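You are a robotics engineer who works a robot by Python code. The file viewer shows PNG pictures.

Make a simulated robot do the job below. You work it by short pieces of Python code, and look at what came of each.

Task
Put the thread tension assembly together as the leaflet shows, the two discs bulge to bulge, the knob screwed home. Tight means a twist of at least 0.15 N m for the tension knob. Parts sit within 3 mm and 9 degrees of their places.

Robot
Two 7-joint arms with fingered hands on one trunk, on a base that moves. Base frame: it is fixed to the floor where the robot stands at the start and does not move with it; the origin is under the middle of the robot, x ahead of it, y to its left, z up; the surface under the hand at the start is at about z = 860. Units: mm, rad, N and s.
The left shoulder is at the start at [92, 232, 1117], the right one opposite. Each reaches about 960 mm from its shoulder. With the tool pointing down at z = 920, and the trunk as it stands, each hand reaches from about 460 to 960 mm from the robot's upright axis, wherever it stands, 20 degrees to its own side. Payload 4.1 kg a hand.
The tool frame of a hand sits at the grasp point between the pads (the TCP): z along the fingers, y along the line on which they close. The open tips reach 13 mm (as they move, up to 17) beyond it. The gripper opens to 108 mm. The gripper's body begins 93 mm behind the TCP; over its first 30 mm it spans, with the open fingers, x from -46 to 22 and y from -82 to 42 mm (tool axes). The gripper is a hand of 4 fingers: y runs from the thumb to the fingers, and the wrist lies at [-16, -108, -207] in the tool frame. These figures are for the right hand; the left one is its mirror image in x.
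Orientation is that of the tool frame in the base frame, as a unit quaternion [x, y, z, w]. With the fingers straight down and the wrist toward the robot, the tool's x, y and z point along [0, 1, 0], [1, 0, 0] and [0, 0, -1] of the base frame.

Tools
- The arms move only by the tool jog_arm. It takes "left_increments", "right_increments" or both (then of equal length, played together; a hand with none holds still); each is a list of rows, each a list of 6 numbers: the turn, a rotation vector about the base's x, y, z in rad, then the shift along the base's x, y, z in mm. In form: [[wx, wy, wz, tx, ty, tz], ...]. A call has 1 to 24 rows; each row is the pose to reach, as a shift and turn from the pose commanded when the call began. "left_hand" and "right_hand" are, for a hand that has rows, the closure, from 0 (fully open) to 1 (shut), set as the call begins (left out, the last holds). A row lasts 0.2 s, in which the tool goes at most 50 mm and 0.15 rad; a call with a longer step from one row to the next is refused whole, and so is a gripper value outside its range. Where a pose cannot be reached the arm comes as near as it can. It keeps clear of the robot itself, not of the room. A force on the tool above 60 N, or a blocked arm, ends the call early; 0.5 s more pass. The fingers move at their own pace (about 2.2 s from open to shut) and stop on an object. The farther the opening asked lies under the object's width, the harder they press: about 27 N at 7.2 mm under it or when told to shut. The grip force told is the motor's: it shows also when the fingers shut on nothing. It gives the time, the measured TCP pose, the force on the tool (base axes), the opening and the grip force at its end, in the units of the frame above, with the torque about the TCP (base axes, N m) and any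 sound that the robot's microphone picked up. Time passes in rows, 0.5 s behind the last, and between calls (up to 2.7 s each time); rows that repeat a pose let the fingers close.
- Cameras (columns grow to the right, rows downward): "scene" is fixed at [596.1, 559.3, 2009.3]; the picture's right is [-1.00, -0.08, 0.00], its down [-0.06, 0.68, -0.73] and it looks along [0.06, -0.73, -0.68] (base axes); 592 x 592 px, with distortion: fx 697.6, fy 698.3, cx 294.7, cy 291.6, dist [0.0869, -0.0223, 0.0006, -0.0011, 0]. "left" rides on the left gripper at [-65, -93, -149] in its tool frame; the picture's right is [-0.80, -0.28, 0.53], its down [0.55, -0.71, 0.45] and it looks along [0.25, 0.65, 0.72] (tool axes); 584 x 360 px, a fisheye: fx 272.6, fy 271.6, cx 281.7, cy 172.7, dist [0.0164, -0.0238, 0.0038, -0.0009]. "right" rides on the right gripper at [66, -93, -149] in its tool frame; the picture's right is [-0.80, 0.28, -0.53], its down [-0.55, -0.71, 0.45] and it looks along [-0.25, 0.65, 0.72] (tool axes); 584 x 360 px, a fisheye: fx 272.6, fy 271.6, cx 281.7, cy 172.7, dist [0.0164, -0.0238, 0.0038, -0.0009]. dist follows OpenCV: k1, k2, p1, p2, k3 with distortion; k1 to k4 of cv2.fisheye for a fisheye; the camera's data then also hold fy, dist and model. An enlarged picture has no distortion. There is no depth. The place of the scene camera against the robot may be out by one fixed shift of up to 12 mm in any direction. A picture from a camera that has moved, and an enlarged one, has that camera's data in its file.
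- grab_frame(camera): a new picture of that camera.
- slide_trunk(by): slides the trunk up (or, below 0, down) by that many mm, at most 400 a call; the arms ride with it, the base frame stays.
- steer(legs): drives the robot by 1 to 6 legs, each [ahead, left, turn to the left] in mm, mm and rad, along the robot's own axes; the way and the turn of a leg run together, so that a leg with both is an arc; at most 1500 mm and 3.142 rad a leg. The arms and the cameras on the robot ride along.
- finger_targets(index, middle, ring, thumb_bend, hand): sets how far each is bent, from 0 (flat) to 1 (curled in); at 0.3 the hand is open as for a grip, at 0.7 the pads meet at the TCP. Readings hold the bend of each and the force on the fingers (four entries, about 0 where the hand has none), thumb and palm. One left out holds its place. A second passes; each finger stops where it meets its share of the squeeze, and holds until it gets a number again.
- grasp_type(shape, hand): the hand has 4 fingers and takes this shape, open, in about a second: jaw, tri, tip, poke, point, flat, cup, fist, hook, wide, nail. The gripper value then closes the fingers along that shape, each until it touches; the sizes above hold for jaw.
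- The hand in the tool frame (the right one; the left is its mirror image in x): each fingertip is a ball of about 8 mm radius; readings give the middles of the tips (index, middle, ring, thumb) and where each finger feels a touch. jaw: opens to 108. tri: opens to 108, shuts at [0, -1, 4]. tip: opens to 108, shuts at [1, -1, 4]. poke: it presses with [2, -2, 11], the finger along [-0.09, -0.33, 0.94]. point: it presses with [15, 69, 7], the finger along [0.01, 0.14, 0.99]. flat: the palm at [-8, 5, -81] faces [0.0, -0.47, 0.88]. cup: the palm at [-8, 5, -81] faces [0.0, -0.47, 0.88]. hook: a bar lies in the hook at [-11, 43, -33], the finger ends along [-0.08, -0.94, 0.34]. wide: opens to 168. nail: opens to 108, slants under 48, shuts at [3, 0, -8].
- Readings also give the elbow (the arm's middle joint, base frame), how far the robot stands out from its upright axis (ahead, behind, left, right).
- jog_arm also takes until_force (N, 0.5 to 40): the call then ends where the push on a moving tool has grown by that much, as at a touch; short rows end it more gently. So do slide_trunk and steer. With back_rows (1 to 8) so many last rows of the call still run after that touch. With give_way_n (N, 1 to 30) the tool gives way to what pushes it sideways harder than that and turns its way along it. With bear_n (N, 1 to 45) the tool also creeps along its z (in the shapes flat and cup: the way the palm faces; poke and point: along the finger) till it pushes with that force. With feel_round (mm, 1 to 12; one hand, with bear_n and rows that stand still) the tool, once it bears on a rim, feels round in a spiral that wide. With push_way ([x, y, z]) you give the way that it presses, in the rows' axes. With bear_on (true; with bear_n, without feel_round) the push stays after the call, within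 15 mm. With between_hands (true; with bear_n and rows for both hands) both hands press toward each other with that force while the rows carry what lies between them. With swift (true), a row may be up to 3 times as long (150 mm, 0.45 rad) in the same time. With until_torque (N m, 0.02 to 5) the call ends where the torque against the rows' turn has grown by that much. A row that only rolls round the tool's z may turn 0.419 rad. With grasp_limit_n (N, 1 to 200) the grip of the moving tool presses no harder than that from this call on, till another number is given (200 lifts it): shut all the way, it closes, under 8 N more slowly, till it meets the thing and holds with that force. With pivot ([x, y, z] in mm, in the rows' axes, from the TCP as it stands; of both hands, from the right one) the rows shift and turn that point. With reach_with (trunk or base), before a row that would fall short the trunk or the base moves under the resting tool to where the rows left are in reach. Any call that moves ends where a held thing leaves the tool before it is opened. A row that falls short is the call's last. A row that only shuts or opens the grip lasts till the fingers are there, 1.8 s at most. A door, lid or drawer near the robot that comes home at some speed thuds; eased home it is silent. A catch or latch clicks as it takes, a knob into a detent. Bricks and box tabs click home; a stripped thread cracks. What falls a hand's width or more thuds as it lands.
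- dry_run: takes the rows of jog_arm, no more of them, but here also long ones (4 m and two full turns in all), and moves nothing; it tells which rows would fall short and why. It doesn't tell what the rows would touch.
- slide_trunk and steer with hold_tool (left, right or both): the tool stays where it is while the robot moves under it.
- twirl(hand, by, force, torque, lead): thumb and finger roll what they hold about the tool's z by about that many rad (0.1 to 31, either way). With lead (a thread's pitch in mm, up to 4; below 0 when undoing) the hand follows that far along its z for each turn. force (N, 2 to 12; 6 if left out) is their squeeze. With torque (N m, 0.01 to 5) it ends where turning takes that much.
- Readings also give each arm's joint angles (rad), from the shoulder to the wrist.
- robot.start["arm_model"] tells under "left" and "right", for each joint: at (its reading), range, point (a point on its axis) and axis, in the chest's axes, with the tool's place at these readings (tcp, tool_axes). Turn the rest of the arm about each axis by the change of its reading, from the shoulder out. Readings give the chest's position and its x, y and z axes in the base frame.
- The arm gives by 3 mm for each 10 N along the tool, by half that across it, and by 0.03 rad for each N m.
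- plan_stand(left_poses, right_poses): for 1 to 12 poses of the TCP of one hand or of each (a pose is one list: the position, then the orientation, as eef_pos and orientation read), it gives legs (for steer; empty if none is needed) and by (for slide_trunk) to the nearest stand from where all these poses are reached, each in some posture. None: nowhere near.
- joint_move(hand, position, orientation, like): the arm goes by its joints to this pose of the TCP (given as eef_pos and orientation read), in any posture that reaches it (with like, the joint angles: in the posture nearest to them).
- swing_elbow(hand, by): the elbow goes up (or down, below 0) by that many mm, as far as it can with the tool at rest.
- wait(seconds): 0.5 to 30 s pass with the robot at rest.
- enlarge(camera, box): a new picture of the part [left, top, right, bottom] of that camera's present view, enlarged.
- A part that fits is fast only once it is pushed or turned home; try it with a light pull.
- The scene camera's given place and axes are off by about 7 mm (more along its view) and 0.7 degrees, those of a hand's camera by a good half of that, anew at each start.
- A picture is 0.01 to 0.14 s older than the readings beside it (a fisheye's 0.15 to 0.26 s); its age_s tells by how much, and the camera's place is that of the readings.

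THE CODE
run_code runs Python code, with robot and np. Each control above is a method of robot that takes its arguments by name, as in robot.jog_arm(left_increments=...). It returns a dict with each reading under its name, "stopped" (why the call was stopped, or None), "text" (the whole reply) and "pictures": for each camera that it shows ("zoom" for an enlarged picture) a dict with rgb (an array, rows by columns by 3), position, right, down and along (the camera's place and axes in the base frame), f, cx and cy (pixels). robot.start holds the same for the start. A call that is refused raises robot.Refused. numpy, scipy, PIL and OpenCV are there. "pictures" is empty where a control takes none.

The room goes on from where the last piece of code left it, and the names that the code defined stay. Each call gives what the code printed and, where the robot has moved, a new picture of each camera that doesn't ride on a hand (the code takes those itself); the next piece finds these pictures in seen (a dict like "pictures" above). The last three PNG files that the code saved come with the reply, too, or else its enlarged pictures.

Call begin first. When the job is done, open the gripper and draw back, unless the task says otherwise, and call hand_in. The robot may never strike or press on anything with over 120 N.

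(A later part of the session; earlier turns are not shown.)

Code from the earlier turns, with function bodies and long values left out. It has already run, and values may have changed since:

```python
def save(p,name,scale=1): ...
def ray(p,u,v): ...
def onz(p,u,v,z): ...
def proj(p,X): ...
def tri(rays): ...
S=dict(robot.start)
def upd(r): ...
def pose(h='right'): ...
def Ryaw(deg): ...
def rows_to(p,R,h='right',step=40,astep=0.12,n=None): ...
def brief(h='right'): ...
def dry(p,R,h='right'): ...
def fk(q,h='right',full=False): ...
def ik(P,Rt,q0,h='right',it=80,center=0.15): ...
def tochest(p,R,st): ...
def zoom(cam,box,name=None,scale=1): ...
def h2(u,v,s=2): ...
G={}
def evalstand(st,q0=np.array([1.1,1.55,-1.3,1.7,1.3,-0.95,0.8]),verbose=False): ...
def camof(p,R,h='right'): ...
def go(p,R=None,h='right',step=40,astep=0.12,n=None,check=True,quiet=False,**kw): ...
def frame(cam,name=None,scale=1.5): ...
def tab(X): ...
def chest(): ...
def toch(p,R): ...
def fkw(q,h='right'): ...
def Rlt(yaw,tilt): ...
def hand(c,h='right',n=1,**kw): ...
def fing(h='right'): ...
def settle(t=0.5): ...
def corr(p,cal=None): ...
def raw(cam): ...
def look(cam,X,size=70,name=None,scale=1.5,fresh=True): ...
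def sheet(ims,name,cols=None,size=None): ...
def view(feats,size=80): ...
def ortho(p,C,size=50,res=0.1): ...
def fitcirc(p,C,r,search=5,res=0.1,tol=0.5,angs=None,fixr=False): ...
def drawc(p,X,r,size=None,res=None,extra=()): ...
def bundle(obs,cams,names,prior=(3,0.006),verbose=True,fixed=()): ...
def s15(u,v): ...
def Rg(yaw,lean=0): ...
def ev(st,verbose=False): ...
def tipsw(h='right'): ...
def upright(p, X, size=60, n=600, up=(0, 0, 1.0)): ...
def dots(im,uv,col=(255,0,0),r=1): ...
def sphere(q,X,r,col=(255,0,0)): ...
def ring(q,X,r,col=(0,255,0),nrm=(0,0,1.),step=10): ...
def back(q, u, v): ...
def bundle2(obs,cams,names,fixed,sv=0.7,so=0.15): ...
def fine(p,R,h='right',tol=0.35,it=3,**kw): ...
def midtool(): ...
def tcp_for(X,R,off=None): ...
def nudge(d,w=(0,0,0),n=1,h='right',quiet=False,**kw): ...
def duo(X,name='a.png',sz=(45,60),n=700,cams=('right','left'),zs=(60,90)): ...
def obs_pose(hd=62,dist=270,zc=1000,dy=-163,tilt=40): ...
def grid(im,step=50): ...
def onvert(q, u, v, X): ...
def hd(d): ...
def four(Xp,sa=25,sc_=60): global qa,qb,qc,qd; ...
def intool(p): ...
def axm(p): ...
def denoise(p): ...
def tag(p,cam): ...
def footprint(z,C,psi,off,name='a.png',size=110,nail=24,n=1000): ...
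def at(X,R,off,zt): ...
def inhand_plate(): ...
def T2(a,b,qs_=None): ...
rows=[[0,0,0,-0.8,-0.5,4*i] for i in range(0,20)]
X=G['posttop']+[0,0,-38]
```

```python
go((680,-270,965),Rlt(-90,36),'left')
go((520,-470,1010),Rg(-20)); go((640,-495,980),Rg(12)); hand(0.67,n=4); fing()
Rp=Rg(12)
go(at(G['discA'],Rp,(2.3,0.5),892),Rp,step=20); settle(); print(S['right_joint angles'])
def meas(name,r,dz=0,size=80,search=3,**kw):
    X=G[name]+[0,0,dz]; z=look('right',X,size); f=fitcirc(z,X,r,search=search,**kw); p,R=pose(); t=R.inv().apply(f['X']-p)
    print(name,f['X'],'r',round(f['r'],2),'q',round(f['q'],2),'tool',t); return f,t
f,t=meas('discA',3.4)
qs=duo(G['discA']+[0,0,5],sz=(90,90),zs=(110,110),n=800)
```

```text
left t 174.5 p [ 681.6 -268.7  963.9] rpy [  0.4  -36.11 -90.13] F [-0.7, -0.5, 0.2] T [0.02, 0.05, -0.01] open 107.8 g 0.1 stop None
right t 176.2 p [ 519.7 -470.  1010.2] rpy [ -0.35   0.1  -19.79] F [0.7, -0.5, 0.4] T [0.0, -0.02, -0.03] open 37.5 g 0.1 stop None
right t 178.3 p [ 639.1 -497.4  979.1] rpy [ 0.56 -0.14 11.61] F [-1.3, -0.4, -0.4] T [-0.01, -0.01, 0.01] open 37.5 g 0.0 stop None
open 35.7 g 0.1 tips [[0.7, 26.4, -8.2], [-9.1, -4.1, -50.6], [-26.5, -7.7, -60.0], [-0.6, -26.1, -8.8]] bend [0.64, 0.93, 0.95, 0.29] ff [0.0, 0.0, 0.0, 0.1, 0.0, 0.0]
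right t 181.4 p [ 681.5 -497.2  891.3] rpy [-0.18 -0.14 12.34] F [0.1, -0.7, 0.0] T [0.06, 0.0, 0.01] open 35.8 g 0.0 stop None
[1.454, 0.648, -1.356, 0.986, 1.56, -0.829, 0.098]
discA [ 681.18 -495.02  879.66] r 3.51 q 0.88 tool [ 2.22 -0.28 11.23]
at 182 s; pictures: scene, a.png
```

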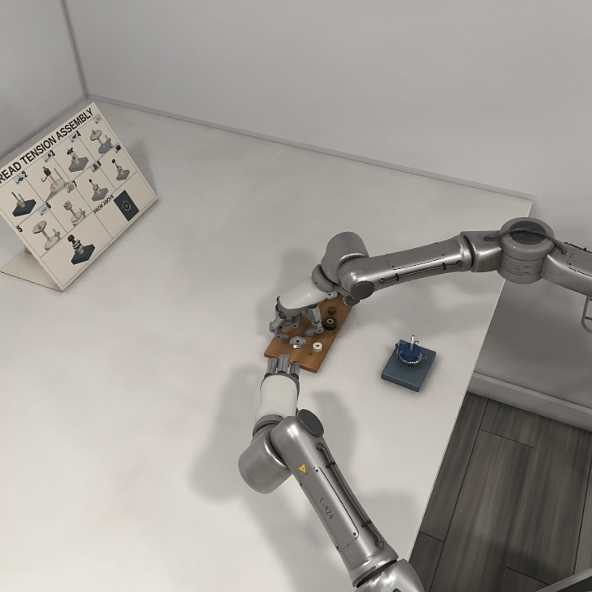

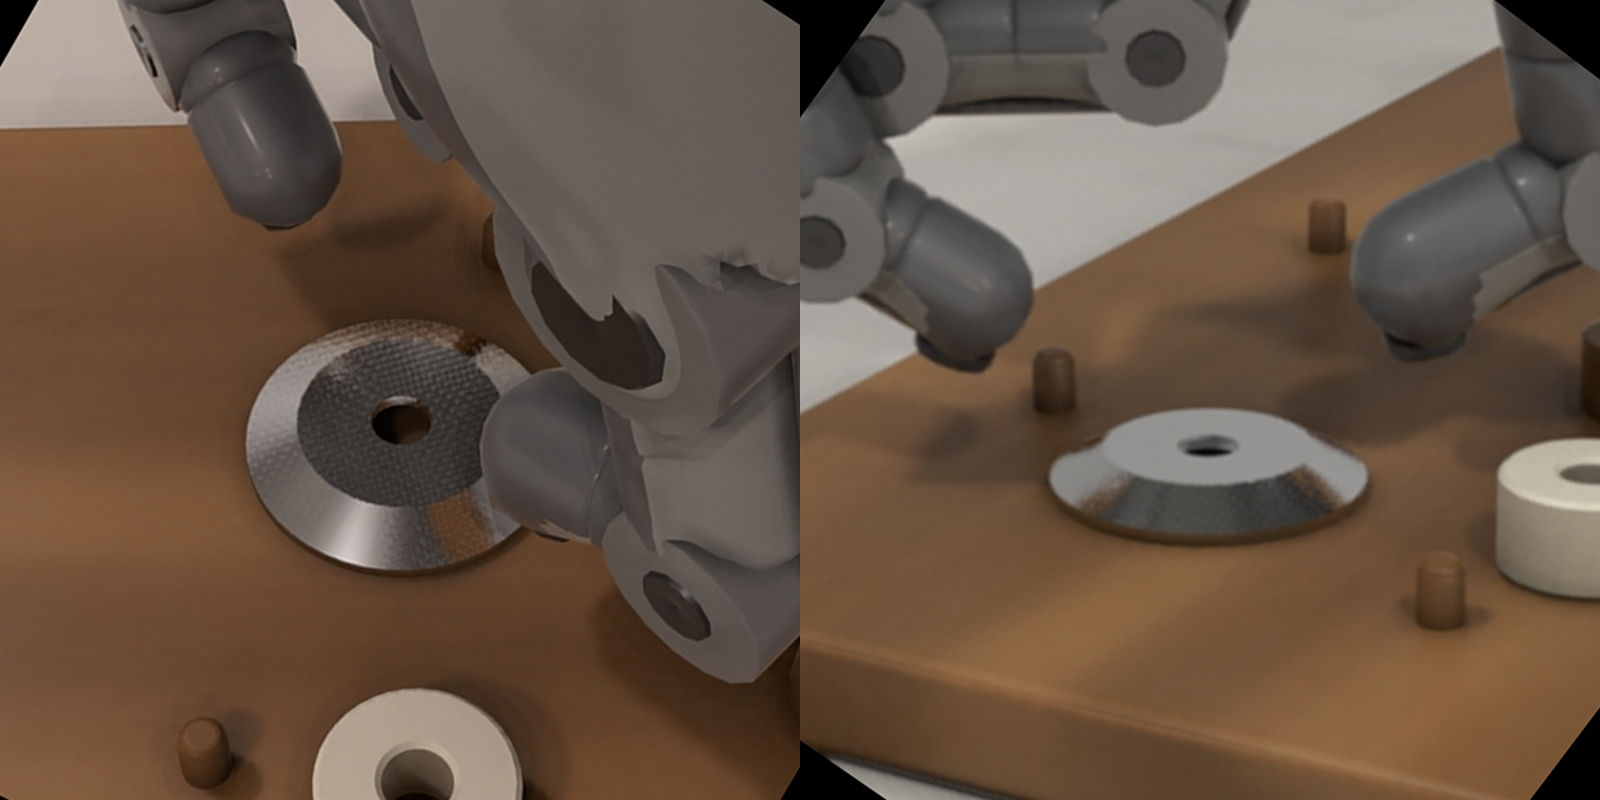

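```python
p,R=pose(); d=R.apply([-0.2,-1.4,0]); nudge([d[0],d[1],-11],n=4)
r=upd(robot.jog_arm(right_increments=[[0,0,0,0,0,0]]*9,bear_n=3)); brief(); fing()
f,t=meas('discA',3.45)
qs=duo(G['discA']+[0,0,2],sz=(75,75),zs=(90,90),n=800)
```

```text
right t 183.1 p [ 679.9 -497.2  878.8] rpy [-0.18 -0.14 12.34] F [0.2, -0.2, -1.0] T [0.0, 0.0, 0.01] open 35.8 g 0.1 stop None
right t 185.2 p [ 681.  -496.8  875.2] rpy [-0.36 -0.29 12.18] F [0.3, -0.5, 2.4] T [0.05, -0.07, 0.0] open 35.2 g 0.1 stop None
open 35.2 g 0.1 tips [[2.2, 24.8, -7.5], [-9.1, -4.1, -50.6], [-26.5, -7.7, -60.0], [-0.6, -26.1, -8.8]] bend [0.65, 0.93, 0.95, 0.29] ff [3.2, 0.1, 0.0, 0.0, 0.1, 0.1]
discA [ 680.79 -494.52  879.66] r 3.49 q 0.96 tool [ 2.25  0.29 -4.47]
at 185 s; pictures: scene, a.png
```

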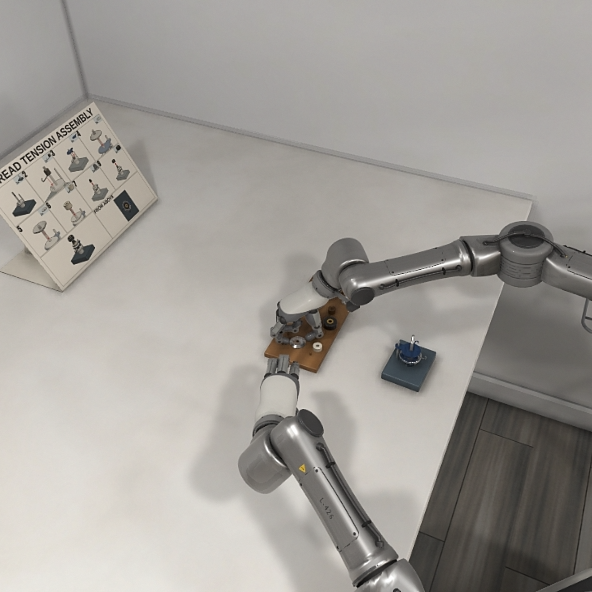

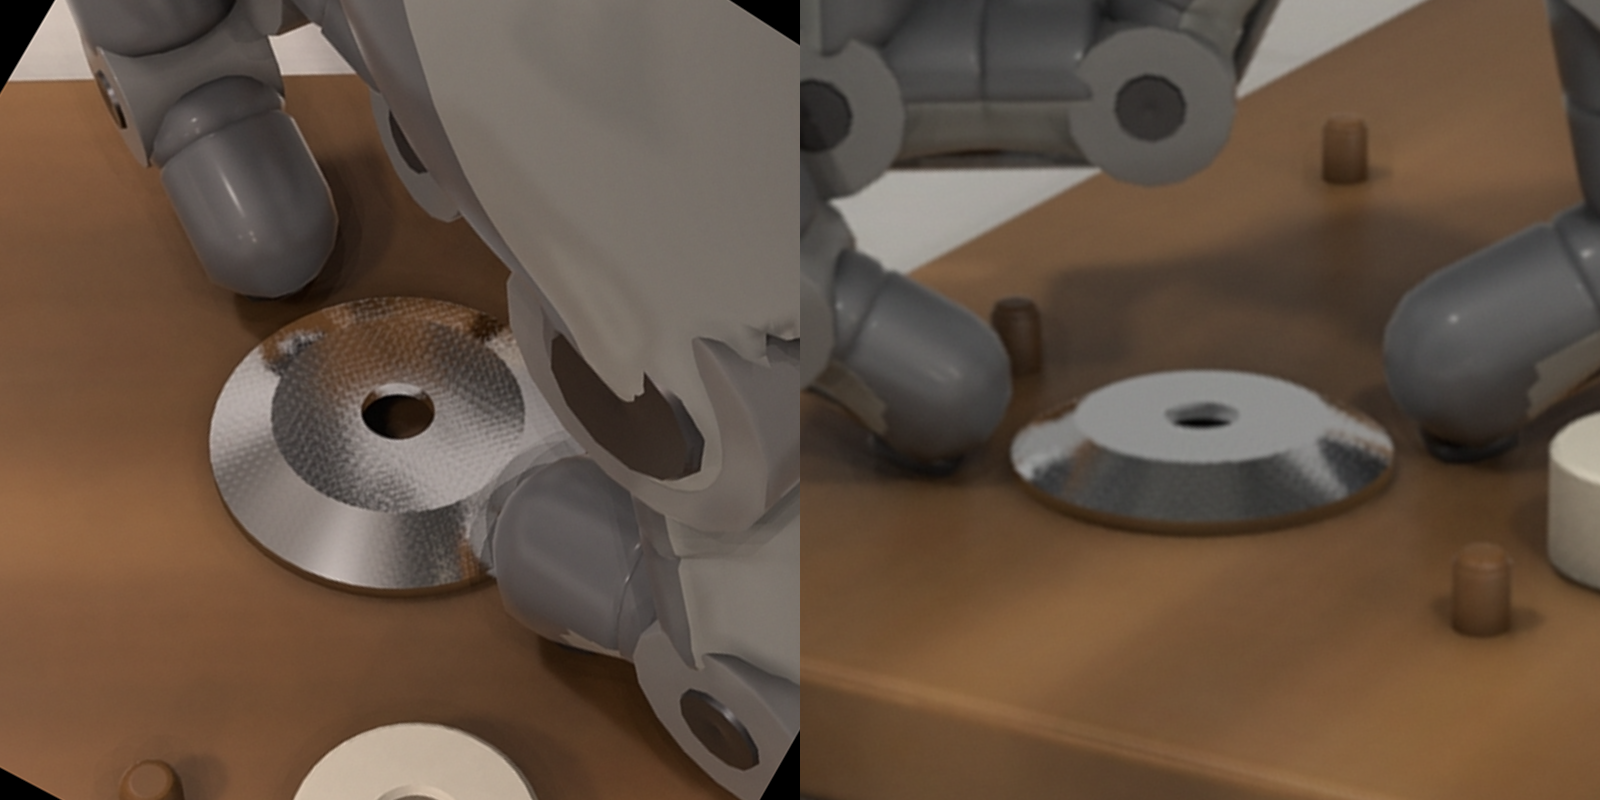

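```python
p,R=pose(); w=R.apply([-np.radians(1.0),0,0])
r=upd(robot.jog_arm(right_increments=[[*map(float,w),0,0,0]]*7,bear_n=3)); brief(); fing()
```

```text
right t 187.0 p [ 679.9 -498.   874.2] rpy [-0.3  -1.27 12.5 ] F [-0.3, -0.7, 1.9] T [0.01, 0.03, -0.02] open 35.9 g 0.1 stop None
open 35.9 g 0.1 tips [[1.3, 26.3, -7.5], [-9.1, -4.1, -50.6], [-26.5, -7.7, -60.0], [-0.6, -26.1, -8.8]] bend [0.64, 0.93, 0.95, 0.3] ff [1.2, 0.0, 0.0, 0.0, 1.3, 0.0]
at 187 s; pictures: scene
```

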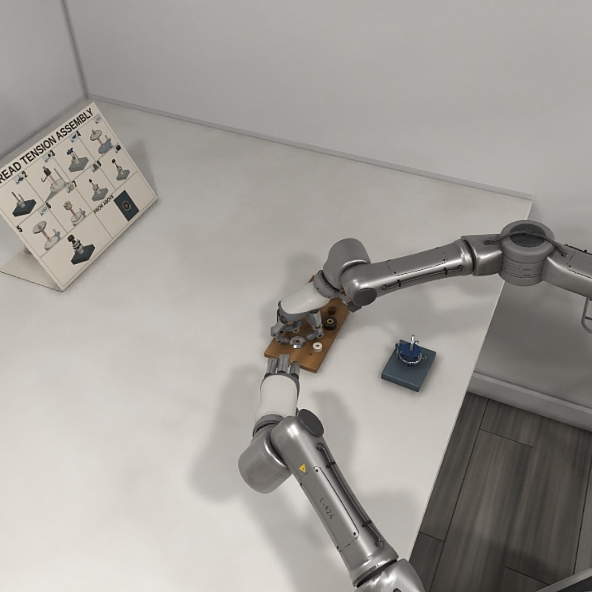

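```python
r=upd(robot.jog_arm(right_increments=[[0,0,0,0,0,0]]*10,right_hand=1.0,bear_n=3,grasp_limit_n=5)); brief(); fing()
f,t=meas('discA',3.45); HA=t
q1=duo(G['discA']+[0,0,2],name=None,sz=(75,75),zs=(90,90),n=700)
nudge([0,0,8],n=2); settle(); fing()
q2=duo(G['discA']+[0,0,8],name=None,sz=(75,75),zs=(90,90),n=700)
sheet(q1+q2,'a.png',2,700)
```

```text
right t 189.1 p [ 681.1 -497.2  875.3] rpy [-0.3  -1.27 12.34] F [0.8, 0.1, 2.4] T [0.01, 0.03, -0.02] open 26.7 g 5.1 stop None
open 26.7 g 5.1 tips [[1.4, 21.1, -6.5], [-9.5, -2.6, -62.5], [-27.2, -6.5, -68.1], [-0.2, -21.6, -9.0]] bend [0.68, 1.0, 1.0, 0.29] ff [5.2, 0.0, 0.0, 0.1, 5.5, 0.0]
discA [ 682.01 -494.44  879.66] r 3.49 q 0.97 tool [ 2.48  1.58 -4.34]
right t 190.0 p [ 680.7 -496.4  881.2] rpy [-0.37 -1.18 12.51] F [-0.4, 0.4, -0.1] T [0.01, 0.02, 0.0] open 26.2 g 3.1 stop None
open 26.2 g 3.6 tips [[1.1, 21.2, -6.7], [-8.8, -4.1, -58.8], [-26.5, -6.7, -66.6], [-0.2, -21.6, -9.0]] bend [0.68, 0.98, 0.99, 0.29] ff [2.7, 0.1, 0.0, 0.1, 2.7, 0.1]
at 190 s; pictures: scene, a.png
```

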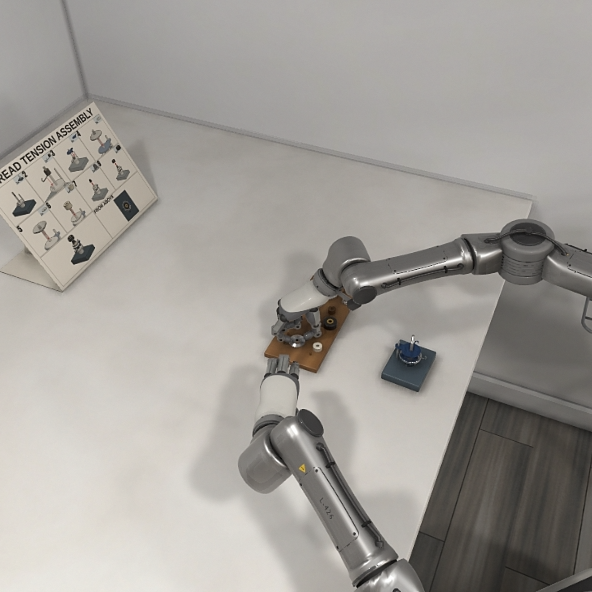

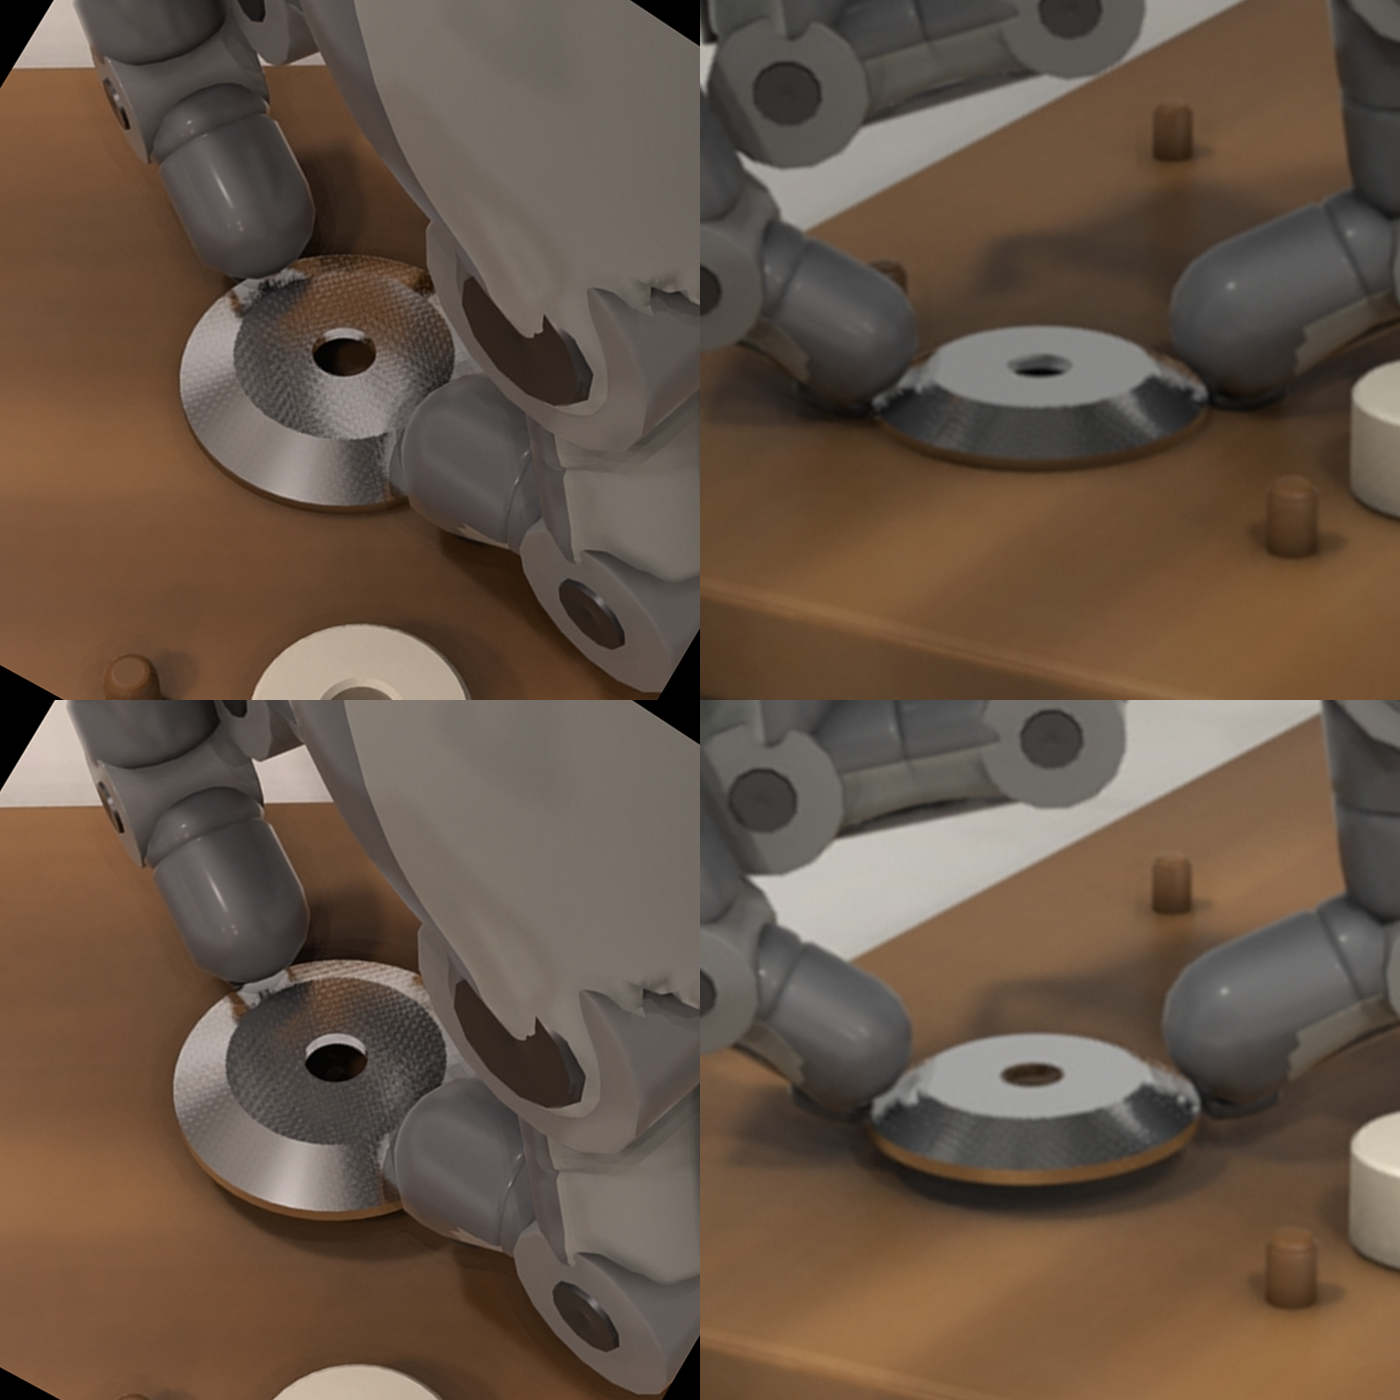

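```python
nudge([0,0,14],n=3); settle(); p,R=pose(); X=p+R.apply(HA)
q1=duo(X,name=None,sz=(55,55),zs=(70,80),n=700)
settle(3); fing()
q2=duo(X,name=None,sz=(55,55),zs=(70,80),n=700)
sheet(q1+q2,'a.png',2,700)
```

```text
right t 191.5 p [ 680.3 -494.9  894.7] rpy [-0.37 -1.18 12.51] F [0.0, -0.1, 0.3] T [0.03, -0.04, 0.0] open 26.2 g 3.0 stop None
open 26.1 g 3.0 tips [[1.1, 21.2, -6.7], [-8.5, -4.1, -58.1], [-26.5, -6.7, -66.6], [-0.2, -21.6, -9.0]] bend [0.69, 0.97, 0.99, 0.29] ff [2.0, 0.0, 0.0, 0.0, 2.0, 0.0]
at 195 s; pictures: scene, a.png
```

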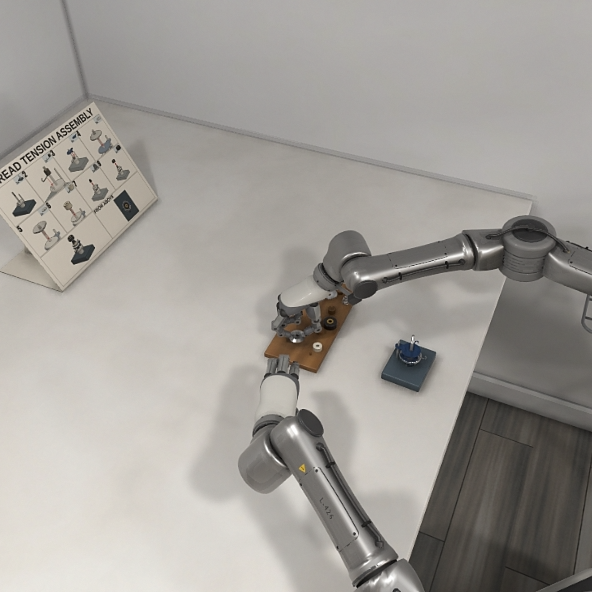

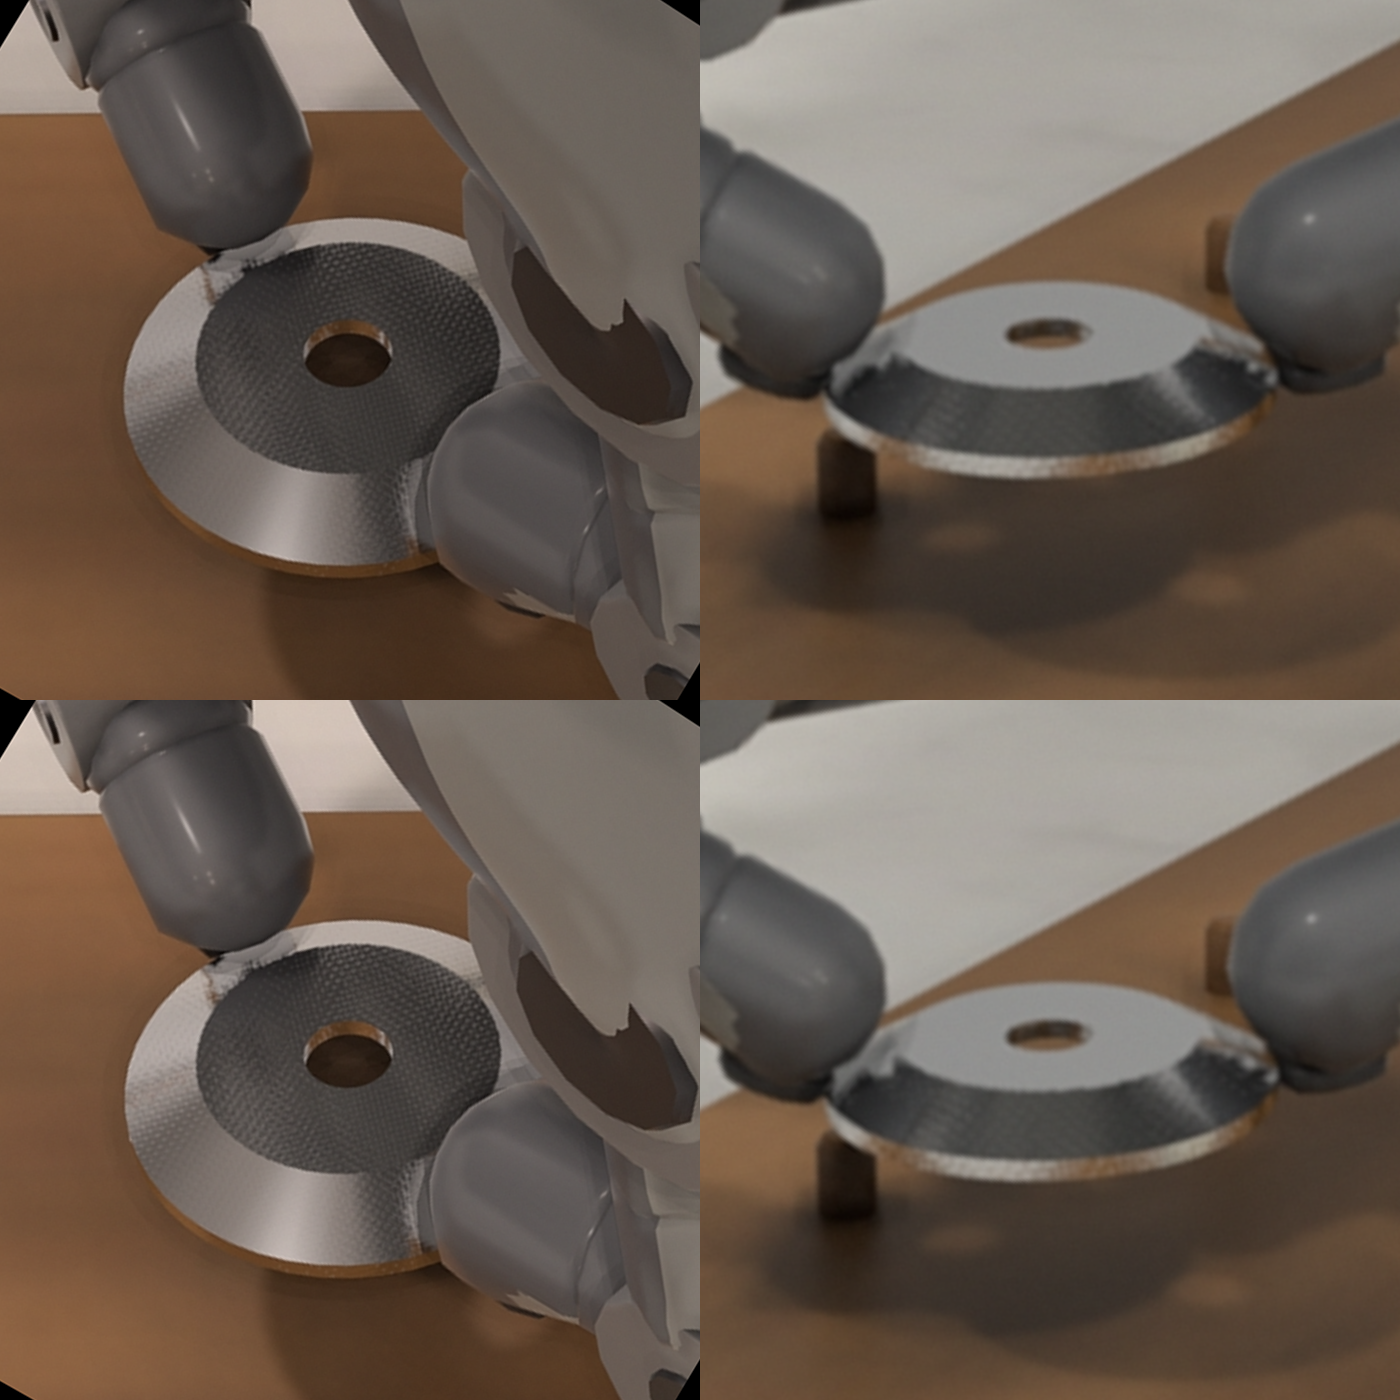

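```python
p,Rq=pose(); Rq=Rlt(12.4,1.2)
go((655,-490,935),Rq,step=8); go((560,-470,950),Rq,step=12); fing()
go(at(G['posttop']+[50,-10,0],Rq,HA[:2],980),Rq,step=10); go(at(G['posttop'],Rq,HA[:2],974),Rq,step=10); fing()
pL,RL=obs_pose(hd=78,dist=270); go(pL,RL,'left'); settle(); print(S['left_elbow'],S['right_joint angles'])
qs=duo(G['posttop']+[0,0,-8],sz=(80,80),zs=(95,95),n=900)
```

```text
right t 196.8 p [ 655.6 -492.   933.9] rpy [ 0.35 -1.34 12.18] F [-0.8, 0.5, -0.1] T [-0.01, 0.0, 0.02] open 26.2 g 2.7 stop None
right t 199.1 p [ 571.1 -472.2  949.3] rpy [ 0.1  -1.4  12.18] F [0.3, -0.4, -0.5] T [0.03, 0.01, 0.03] open 11.2 g 0.0 stop stopped in row 9 (right hand): the held thing left the tool; the commanded pose is now the measured one
open 11.2 g 0.0 tips [[2.7, 14.0, -7.4], [-8.6, -4.0, -51.5], [-26.6, -8.1, -60.2], [1.0, -13.6, -9.2]] bend [0.72, 0.93, 0.95, 0.3] ff [0.1, 0.1, 0.1, 0.0, 0.0, 0.1]
right t 201.6 p [ 486.2 -459.8  981. ] rpy [ 0.1  -1.4  12.18] F [0.8, 0.0, 0.1] T [-0.01, -0.01, -0.02] open 0.0 g 5.2 stop None
right t 203.5 p [ 439.5 -449.1  973.1] rpy [ 0.05 -0.98 12.66] F [0.6, 0.4, 0.6] T [0.01, 0.03, 0.0] open 0.0 g 5.4 stop None
open 0.0 g 5.4 tips [[3.0, 5.8, -7.7], [-8.9, -3.4, -61.2], [-26.9, -5.5, -69.5], [3.1, -5.8, -9.0]] bend [0.74, 0.99, 1.0, 0.29] ff [0.1, 0.0, 0.0, 0.0, 0.0, 0.1]
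left t 204.8 p [ 573.5 -341.7  946.2] rpy [ -0.18 -40.02 -84.81] F [0.8, -1.2, 0.3] T [0.0, -0.01, -0.02] open 107.8 g 0.0 stop None
[438.8, 192.7, 1066.9] [1.431, 1.297, -1.333, 2.161, 1.237, -0.916, 0.787]
at 205 s; pictures: scene, a.png
```

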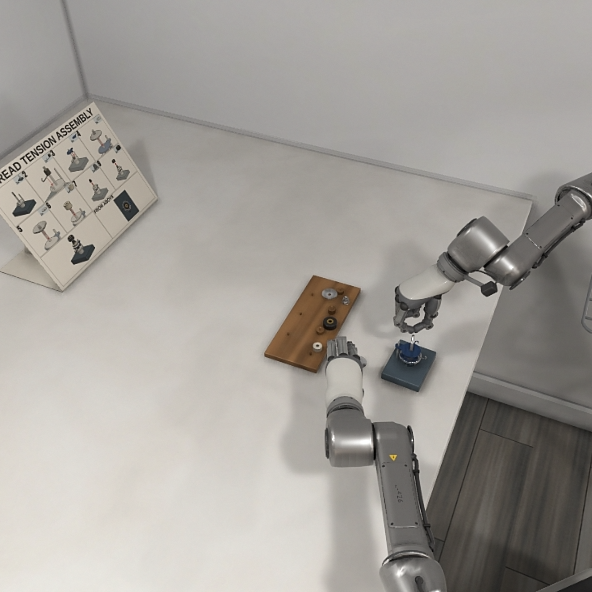

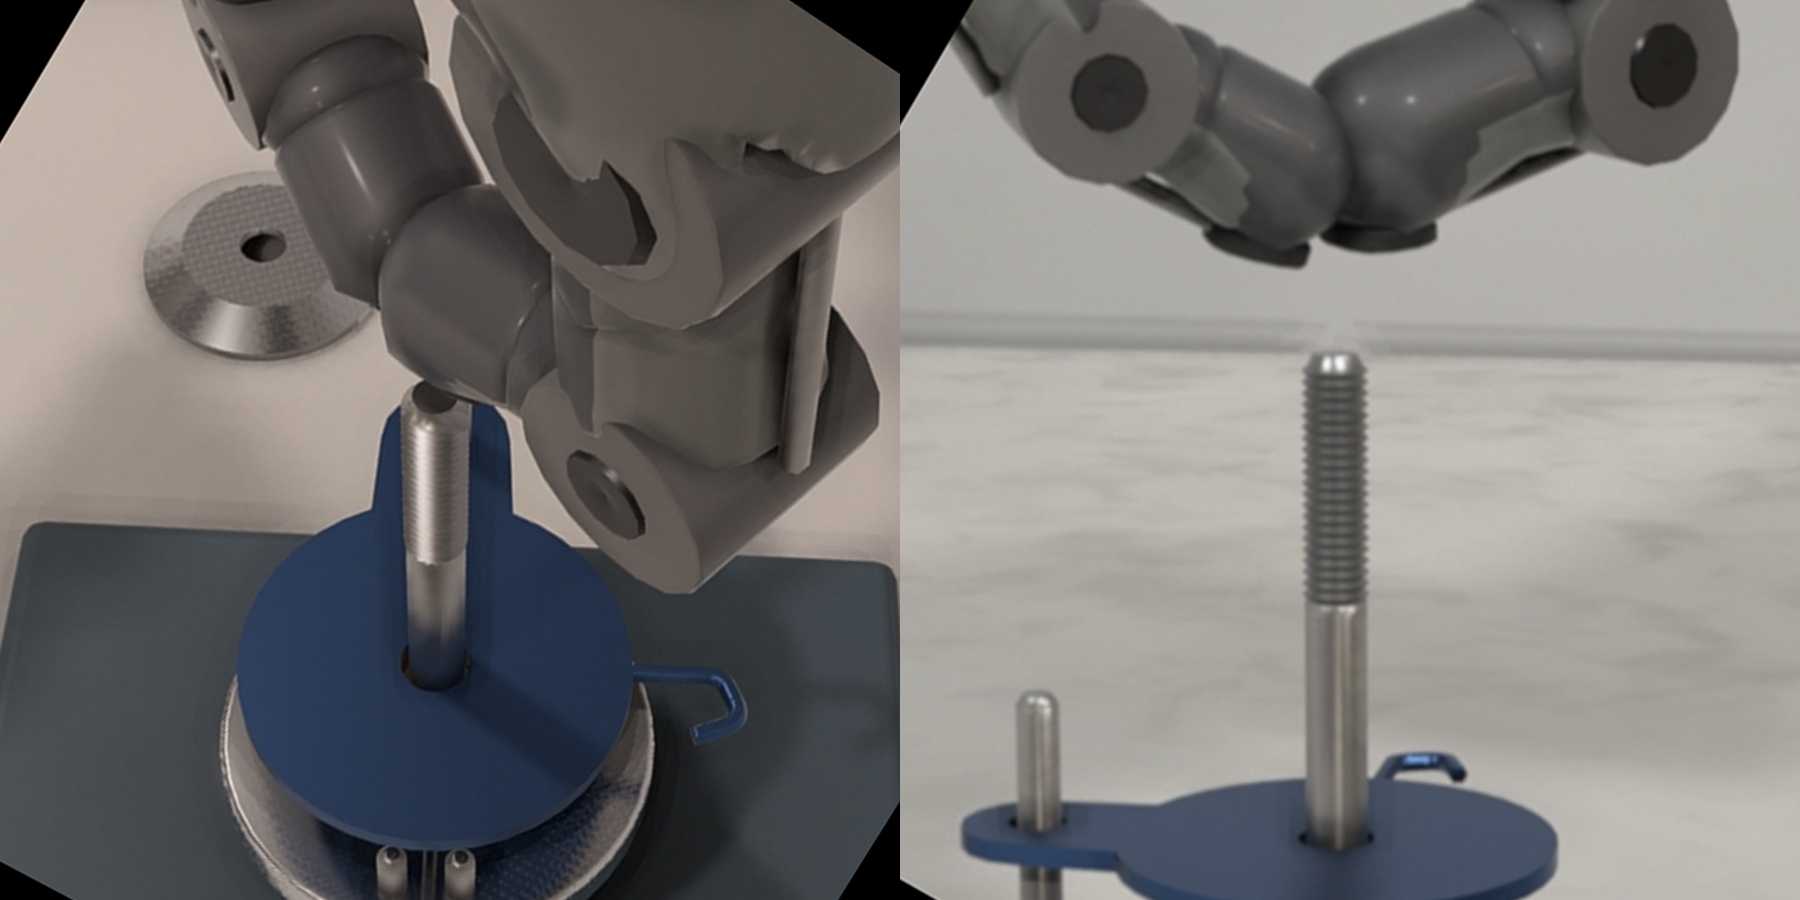

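```python
_go=go
def go(*a,**k):
    r=_go(*a,**k)
    if r.get('stopped') and 'until_force' not in k: raise RuntimeError(r['stopped'])
    return r
ZT=862.5
X=onz(qs[0],263,247,ZT+5); print(X); G['discA']=X
go((690,-250,985),Rlt(-92,36),'left')
nudge([0,0,25],n=2); hand(0.67,n=8); fing()
go((590,-490,960),Rg(35)); settle()
f,t=meas('discA',3.45,size=130,search=5); G['discA']=f['X']
footprint(f['p'],np.r_[f['X'][:2],ZT+1],55,0,size=160,nail=22); frame('left','b.png',1.5)
```

```text
[ 543.58 -456.02  867.5 ]
left t 207.6 p [ 689.1 -250.9  985.7] rpy [ -0.02 -36.14 -92.17] F [-0.4, 0.0, -0.5] T [0.0, 0.01, -0.04] open 107.8 g 0.0 stop None
right t 208.6 p [ 439.5 -449.4  999.1] rpy [ 0.14 -0.91 12.66] F [0.2, -0.3, -0.2] T [-0.03, 0.0, 0.02] open 0.0 g 5.4 stop None
open 35.9 g 0.1 tips [[0.7, 25.7, -8.4], [-9.6, -4.5, -50.9], [-26.5, -8.7, -60.7], [-1.0, -26.1, -9.4]] bend [0.64, 0.93, 0.95, 0.29] ff [0.0, 0.0, 0.1, 0.0, 0.0, 0.1]
right t 212.5 p [ 588.9 -490.   959.1] rpy [ 0.   -0.26 35.33] F [0.6, 0.8, -0.1] T [0.03, 0.02, 0.0] open 36.1 g 0.0 stop None
discA [ 544.94 -455.94  867.5 ] r 3.42 q 1.0 tool [ 53.43 -17.02  91.32]
at 213 s; pictures: scene, a.png, b.png
```

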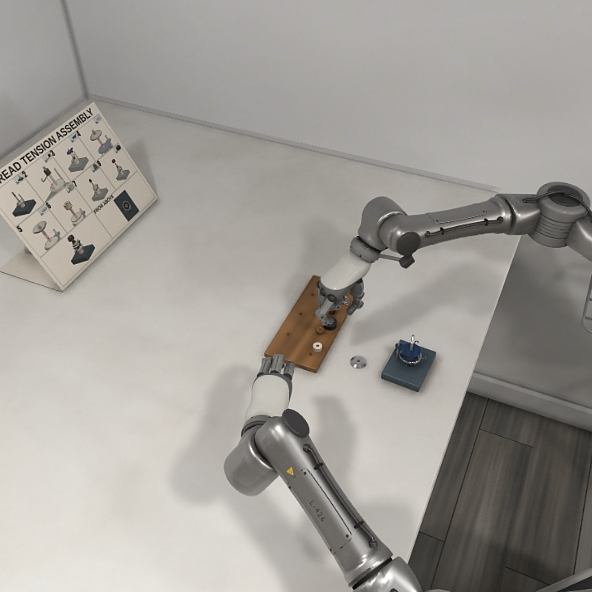

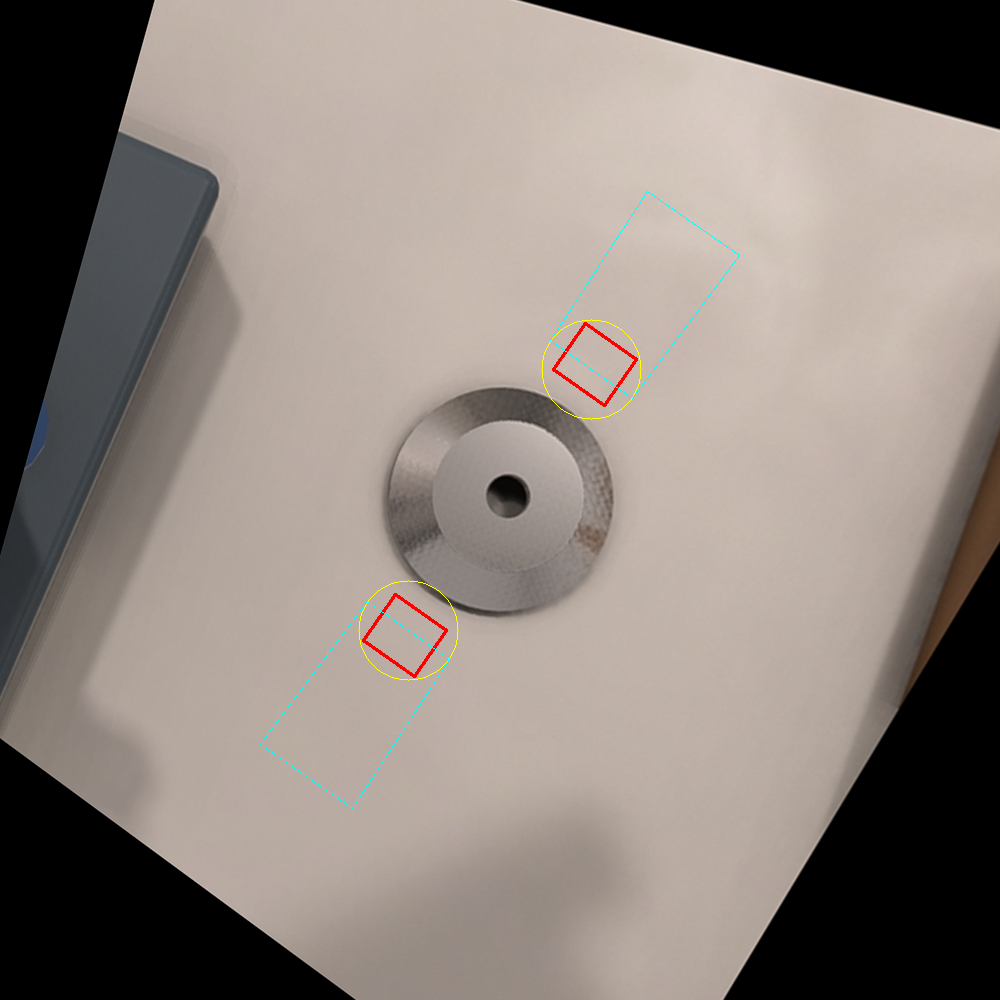

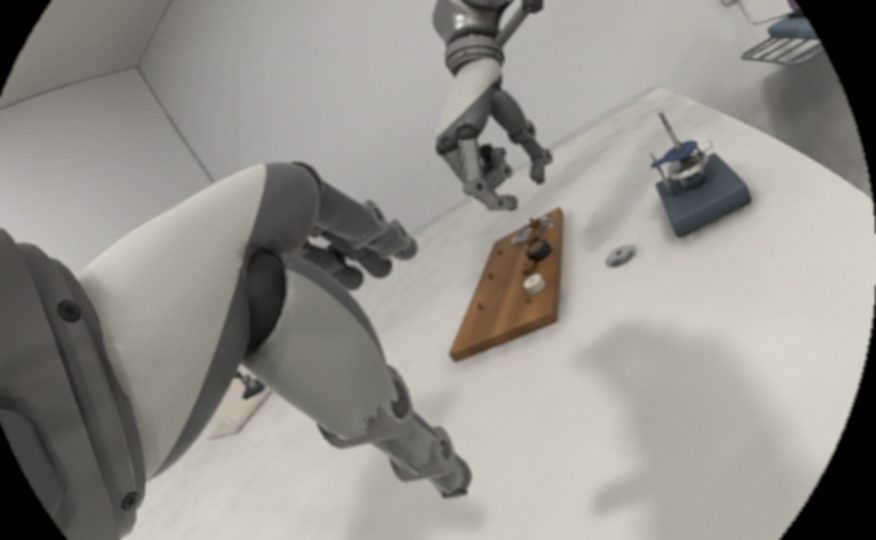

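```python
go((625,-480,930),Rg(30)); settle()
f,t=meas('spacer',3.45,size=80); SP=f['X']; G['spacer']=SP
Rp=Rlt(52,1.0)
go(at(G['discA'],Rp,(0.6,1.0),905),Rp); go(at(G['discA'],Rp,(0.6,1.0),875),Rp,step=10); settle()
f,t=meas('discA',3.45); p,R=pose(); d=R.apply([t[0]-0.6,t[1]-1.0,0]); print(d)
nudge([d[0],d[1],-7],n=3)
r=upd(robot.jog_arm(right_increments=[[0,0,0,0,0,0]]*11,bear_n=3)); brief(); fing()
f,t=meas('discA',3.45)
qs=duo(G['discA']+[0,0,2],sz=(75,75),zs=(90,100),n=800)
```

```text
right t 214.3 p [ 625.4 -479.5  928.4] rpy [-0.21  0.14 30.  ] F [0.3, -0.2, -0.5] T [0.03, -0.02, -0.02] open 36.1 g 0.0 stop None
spacer [ 635.35 -477.76  885.07] r 3.5 q 0.84 tool [-3.14  9.11 43.42]
right t 216.0 p [ 545.5 -457.6  906.8] rpy [-0.13 -1.02 51.94] F [0.0, -0.4, 0.0] T [-0.04, 0.0, 0.0] open 36.1 g 0.0 stop None
right t 217.8 p [ 545.1 -456.8  875.7] rpy [ 0.3  -0.87 51.93] F [-0.2, -0.4, 0.1] T [-0.01, 0.0, 0.01] open 36.1 g 0.0 stop None
discA [ 543.57 -456.81  867.5 ] r 3.45 q 0.73 tool [ 1.16 -1.07  8.09]
[-1.72 -1.29 -0.03]
right t 219.2 p [ 542.6 -458.9  868.8] rpy [ 0.3  -0.87 51.93] F [-0.2, -0.3, -0.3] T [-0.01, 0.02, -0.03] open 36.1 g 0.0 stop None
right t 221.6 p [ 544.1 -457.7  861.5] rpy [ 0.23 -1.01 51.93] F [0.1, -0.5, 3.9] T [0.02, 0.0, -0.01] open 34.5 g 0.1 stop None
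open 34.5 g 0.1 tips [[1.0, 24.4, -7.5], [-9.6, -4.5, -50.9], [-26.5, -8.7, -60.7], [-1.0, -26.1, -9.4]] bend [0.64, 0.93, 0.95, 0.29] ff [1.6, 0.0, 0.0, 0.0, 2.2, 0.0]
discA [ 544.43 -456.8   867.5 ] r 3.45 q 0.76 tool [ 0.32  1.02 -5.98]
at 222 s; pictures: scene, a.png
```

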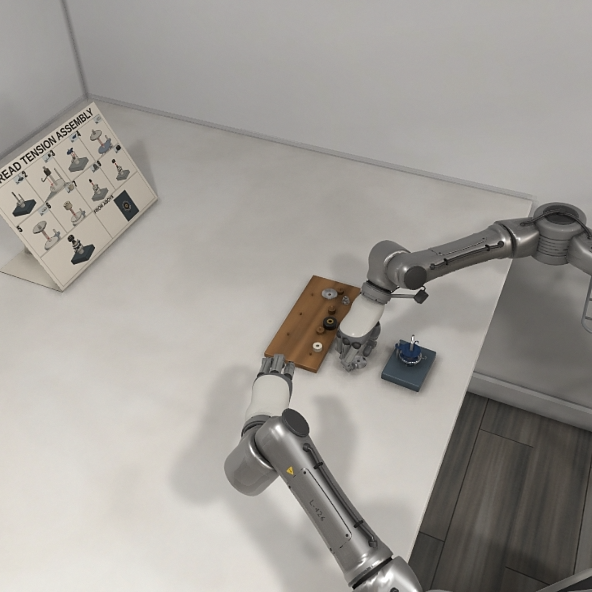

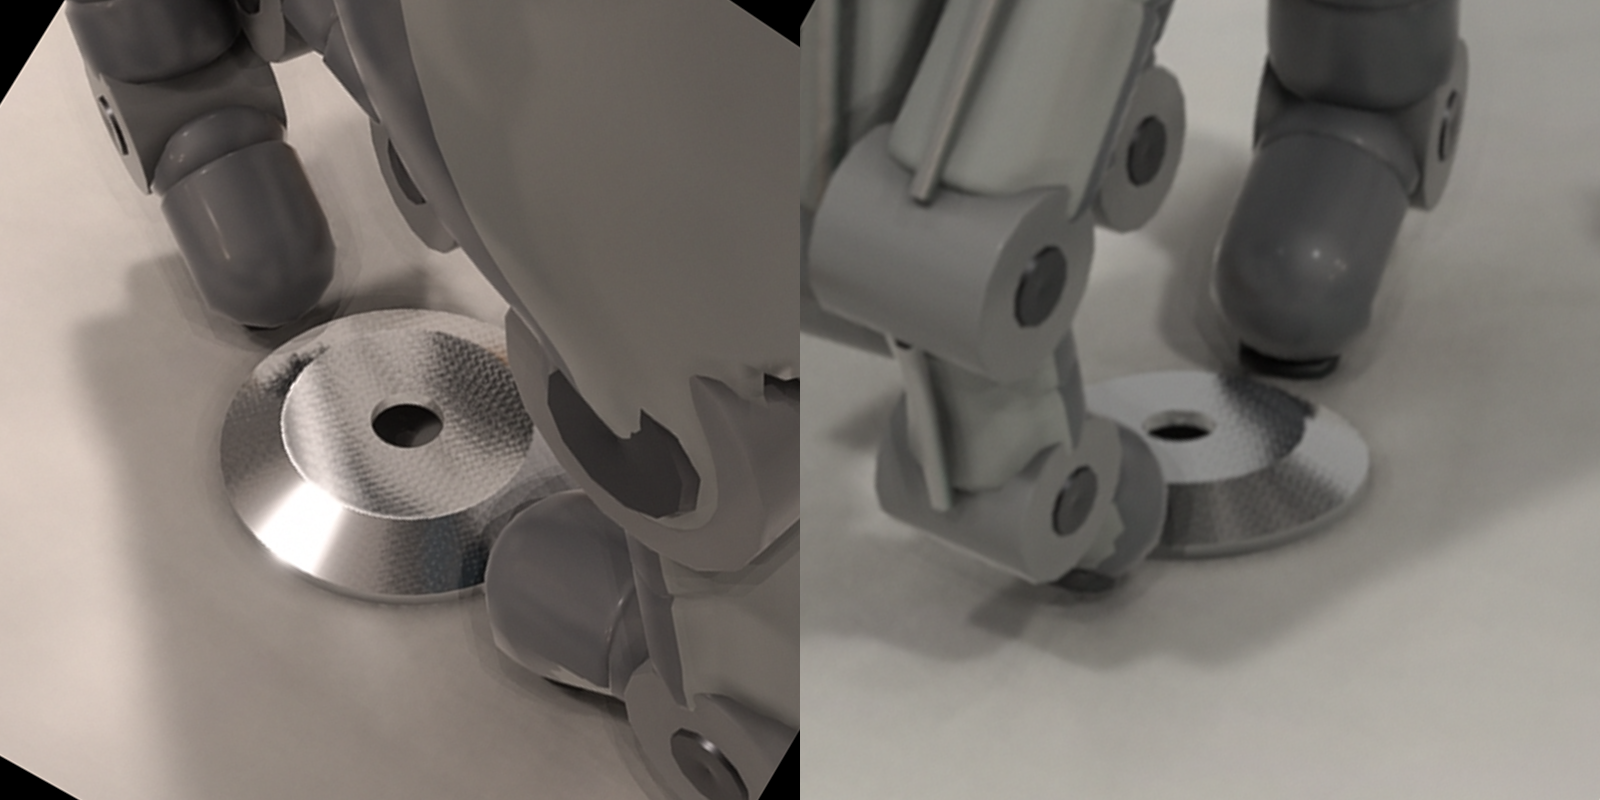

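```python
r=upd(robot.jog_arm(right_increments=[[0,0,0,0,0,0]]*8,right_hand=1.0,bear_n=3,grasp_limit_n=5)); brief(); fing()
p,R=pose(); G['discA'][2]=p[2]+4.4; f,t=meas('discA',3.45); HA=t
Rq=Rlt(30,1.0); tgt=at(SP,Rq,HA[:2],891.5); dp=tgt-p; w=(Rq*R.inv()).as_rotvec()
rows=[[0,0,0,0,0,z] for z in(4,11,19,26)]
for s in(0.06,0.2,0.39,0.61,0.8,0.94,1.0): rows.append([*map(float,w*s),float(dp[0]*s),float(dp[1]*s),float(dp[2]+1)])
r=upd(robot.jog_arm(right_increments=rows)); brief(); fing()
if not r['stopped']:
    p,R=pose(); X=p+R.apply(HA); z=look('right',X,80); f=fitcirc(z,X,3.45,search=3); d=SP-f['X']; print('in hand',R.inv().apply(f['X']-p),f['q'],'to go',d)
    q1=[upright(z,X,70,700),upright(look('left',X,100),X,70,700)]
    dd=np.clip(d[:2],-2,2)*0.7 if f['q']>0.5 else np.zeros(2)
    r=upd(robot.jog_arm(right_increments=[[0,0,0,float(dd[0]),float(dd[1]),float(-(p[2]-882.3)*s)] for s in(0.2,0.5,0.75,0.9,1.0)])); brief(); fing()
    q2=duo(SP,name=None,sz=(70,70),zs=(80,100)); sheet(q1+q2,'a.png',2,700)
```

```text
right t 223.5 p [ 543.7 -457.8  861.4] rpy [ 0.3  -0.87 51.93] F [0.9, -0.1, 3.2] T [0.01, 0.01, 0.03] open 26.8 g 4.5 stop None
open 26.8 g 4.5 tips [[1.4, 22.0, -7.7], [-8.8, -2.8, -60.5], [-27.6, -6.6, -69.6], [-0.3, -22.0, -9.3]] bend [0.68, 0.99, 1.0, 0.29] ff [6.2, 0.0, 0.0, 0.0, 5.9, 0.1]
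discA [ 544.95 -456.57  865.8 ] r 3.5 q 0.64 tool [-0.2   1.81 -4.37]
right t 226.2 p [ 632.7 -479.1  891.8] rpy [-0.05 -0.82 30.1 ] F [-0.2, -0.2, -1.0] T [-0.03, -0.01, -0.02] open 26.1 g 3.0 stop None
open 26.1 g 3.0 tips [[2.6, 21.4, -6.6], [-8.9, -3.3, -59.5], [-27.3, -6.3, -68.8], [-0.3, -22.0, -9.3]] bend [0.68, 0.98, 1.0, 0.29] ff [3.0, 0.0, 0.0, 0.0, 3.0, 0.1]
in hand [-0.14  1.4  -4.38] 0.8666666666666667 to go [  1.43   0.79 -11.13]
right t 227.4 p [ 635.1 -479.7  882.6] rpy [-0.15 -0.88 30.1 ] F [0.3, -0.4, 2.1] T [0.0, -0.02, -0.01] open 26.1 g 3.4 stop None
open 26.1 g 3.4 tips [[2.6, 21.4, -6.6], [-8.8, -4.1, -57.8], [-26.5, -8.0, -66.4], [-0.3, -22.0, -9.3]] bend [0.68, 0.97, 0.99, 0.29] ff [3.6, 0.1, 0.0, 0.0, 3.8, 0.1]
at 227 s; pictures: scene, a.png
```

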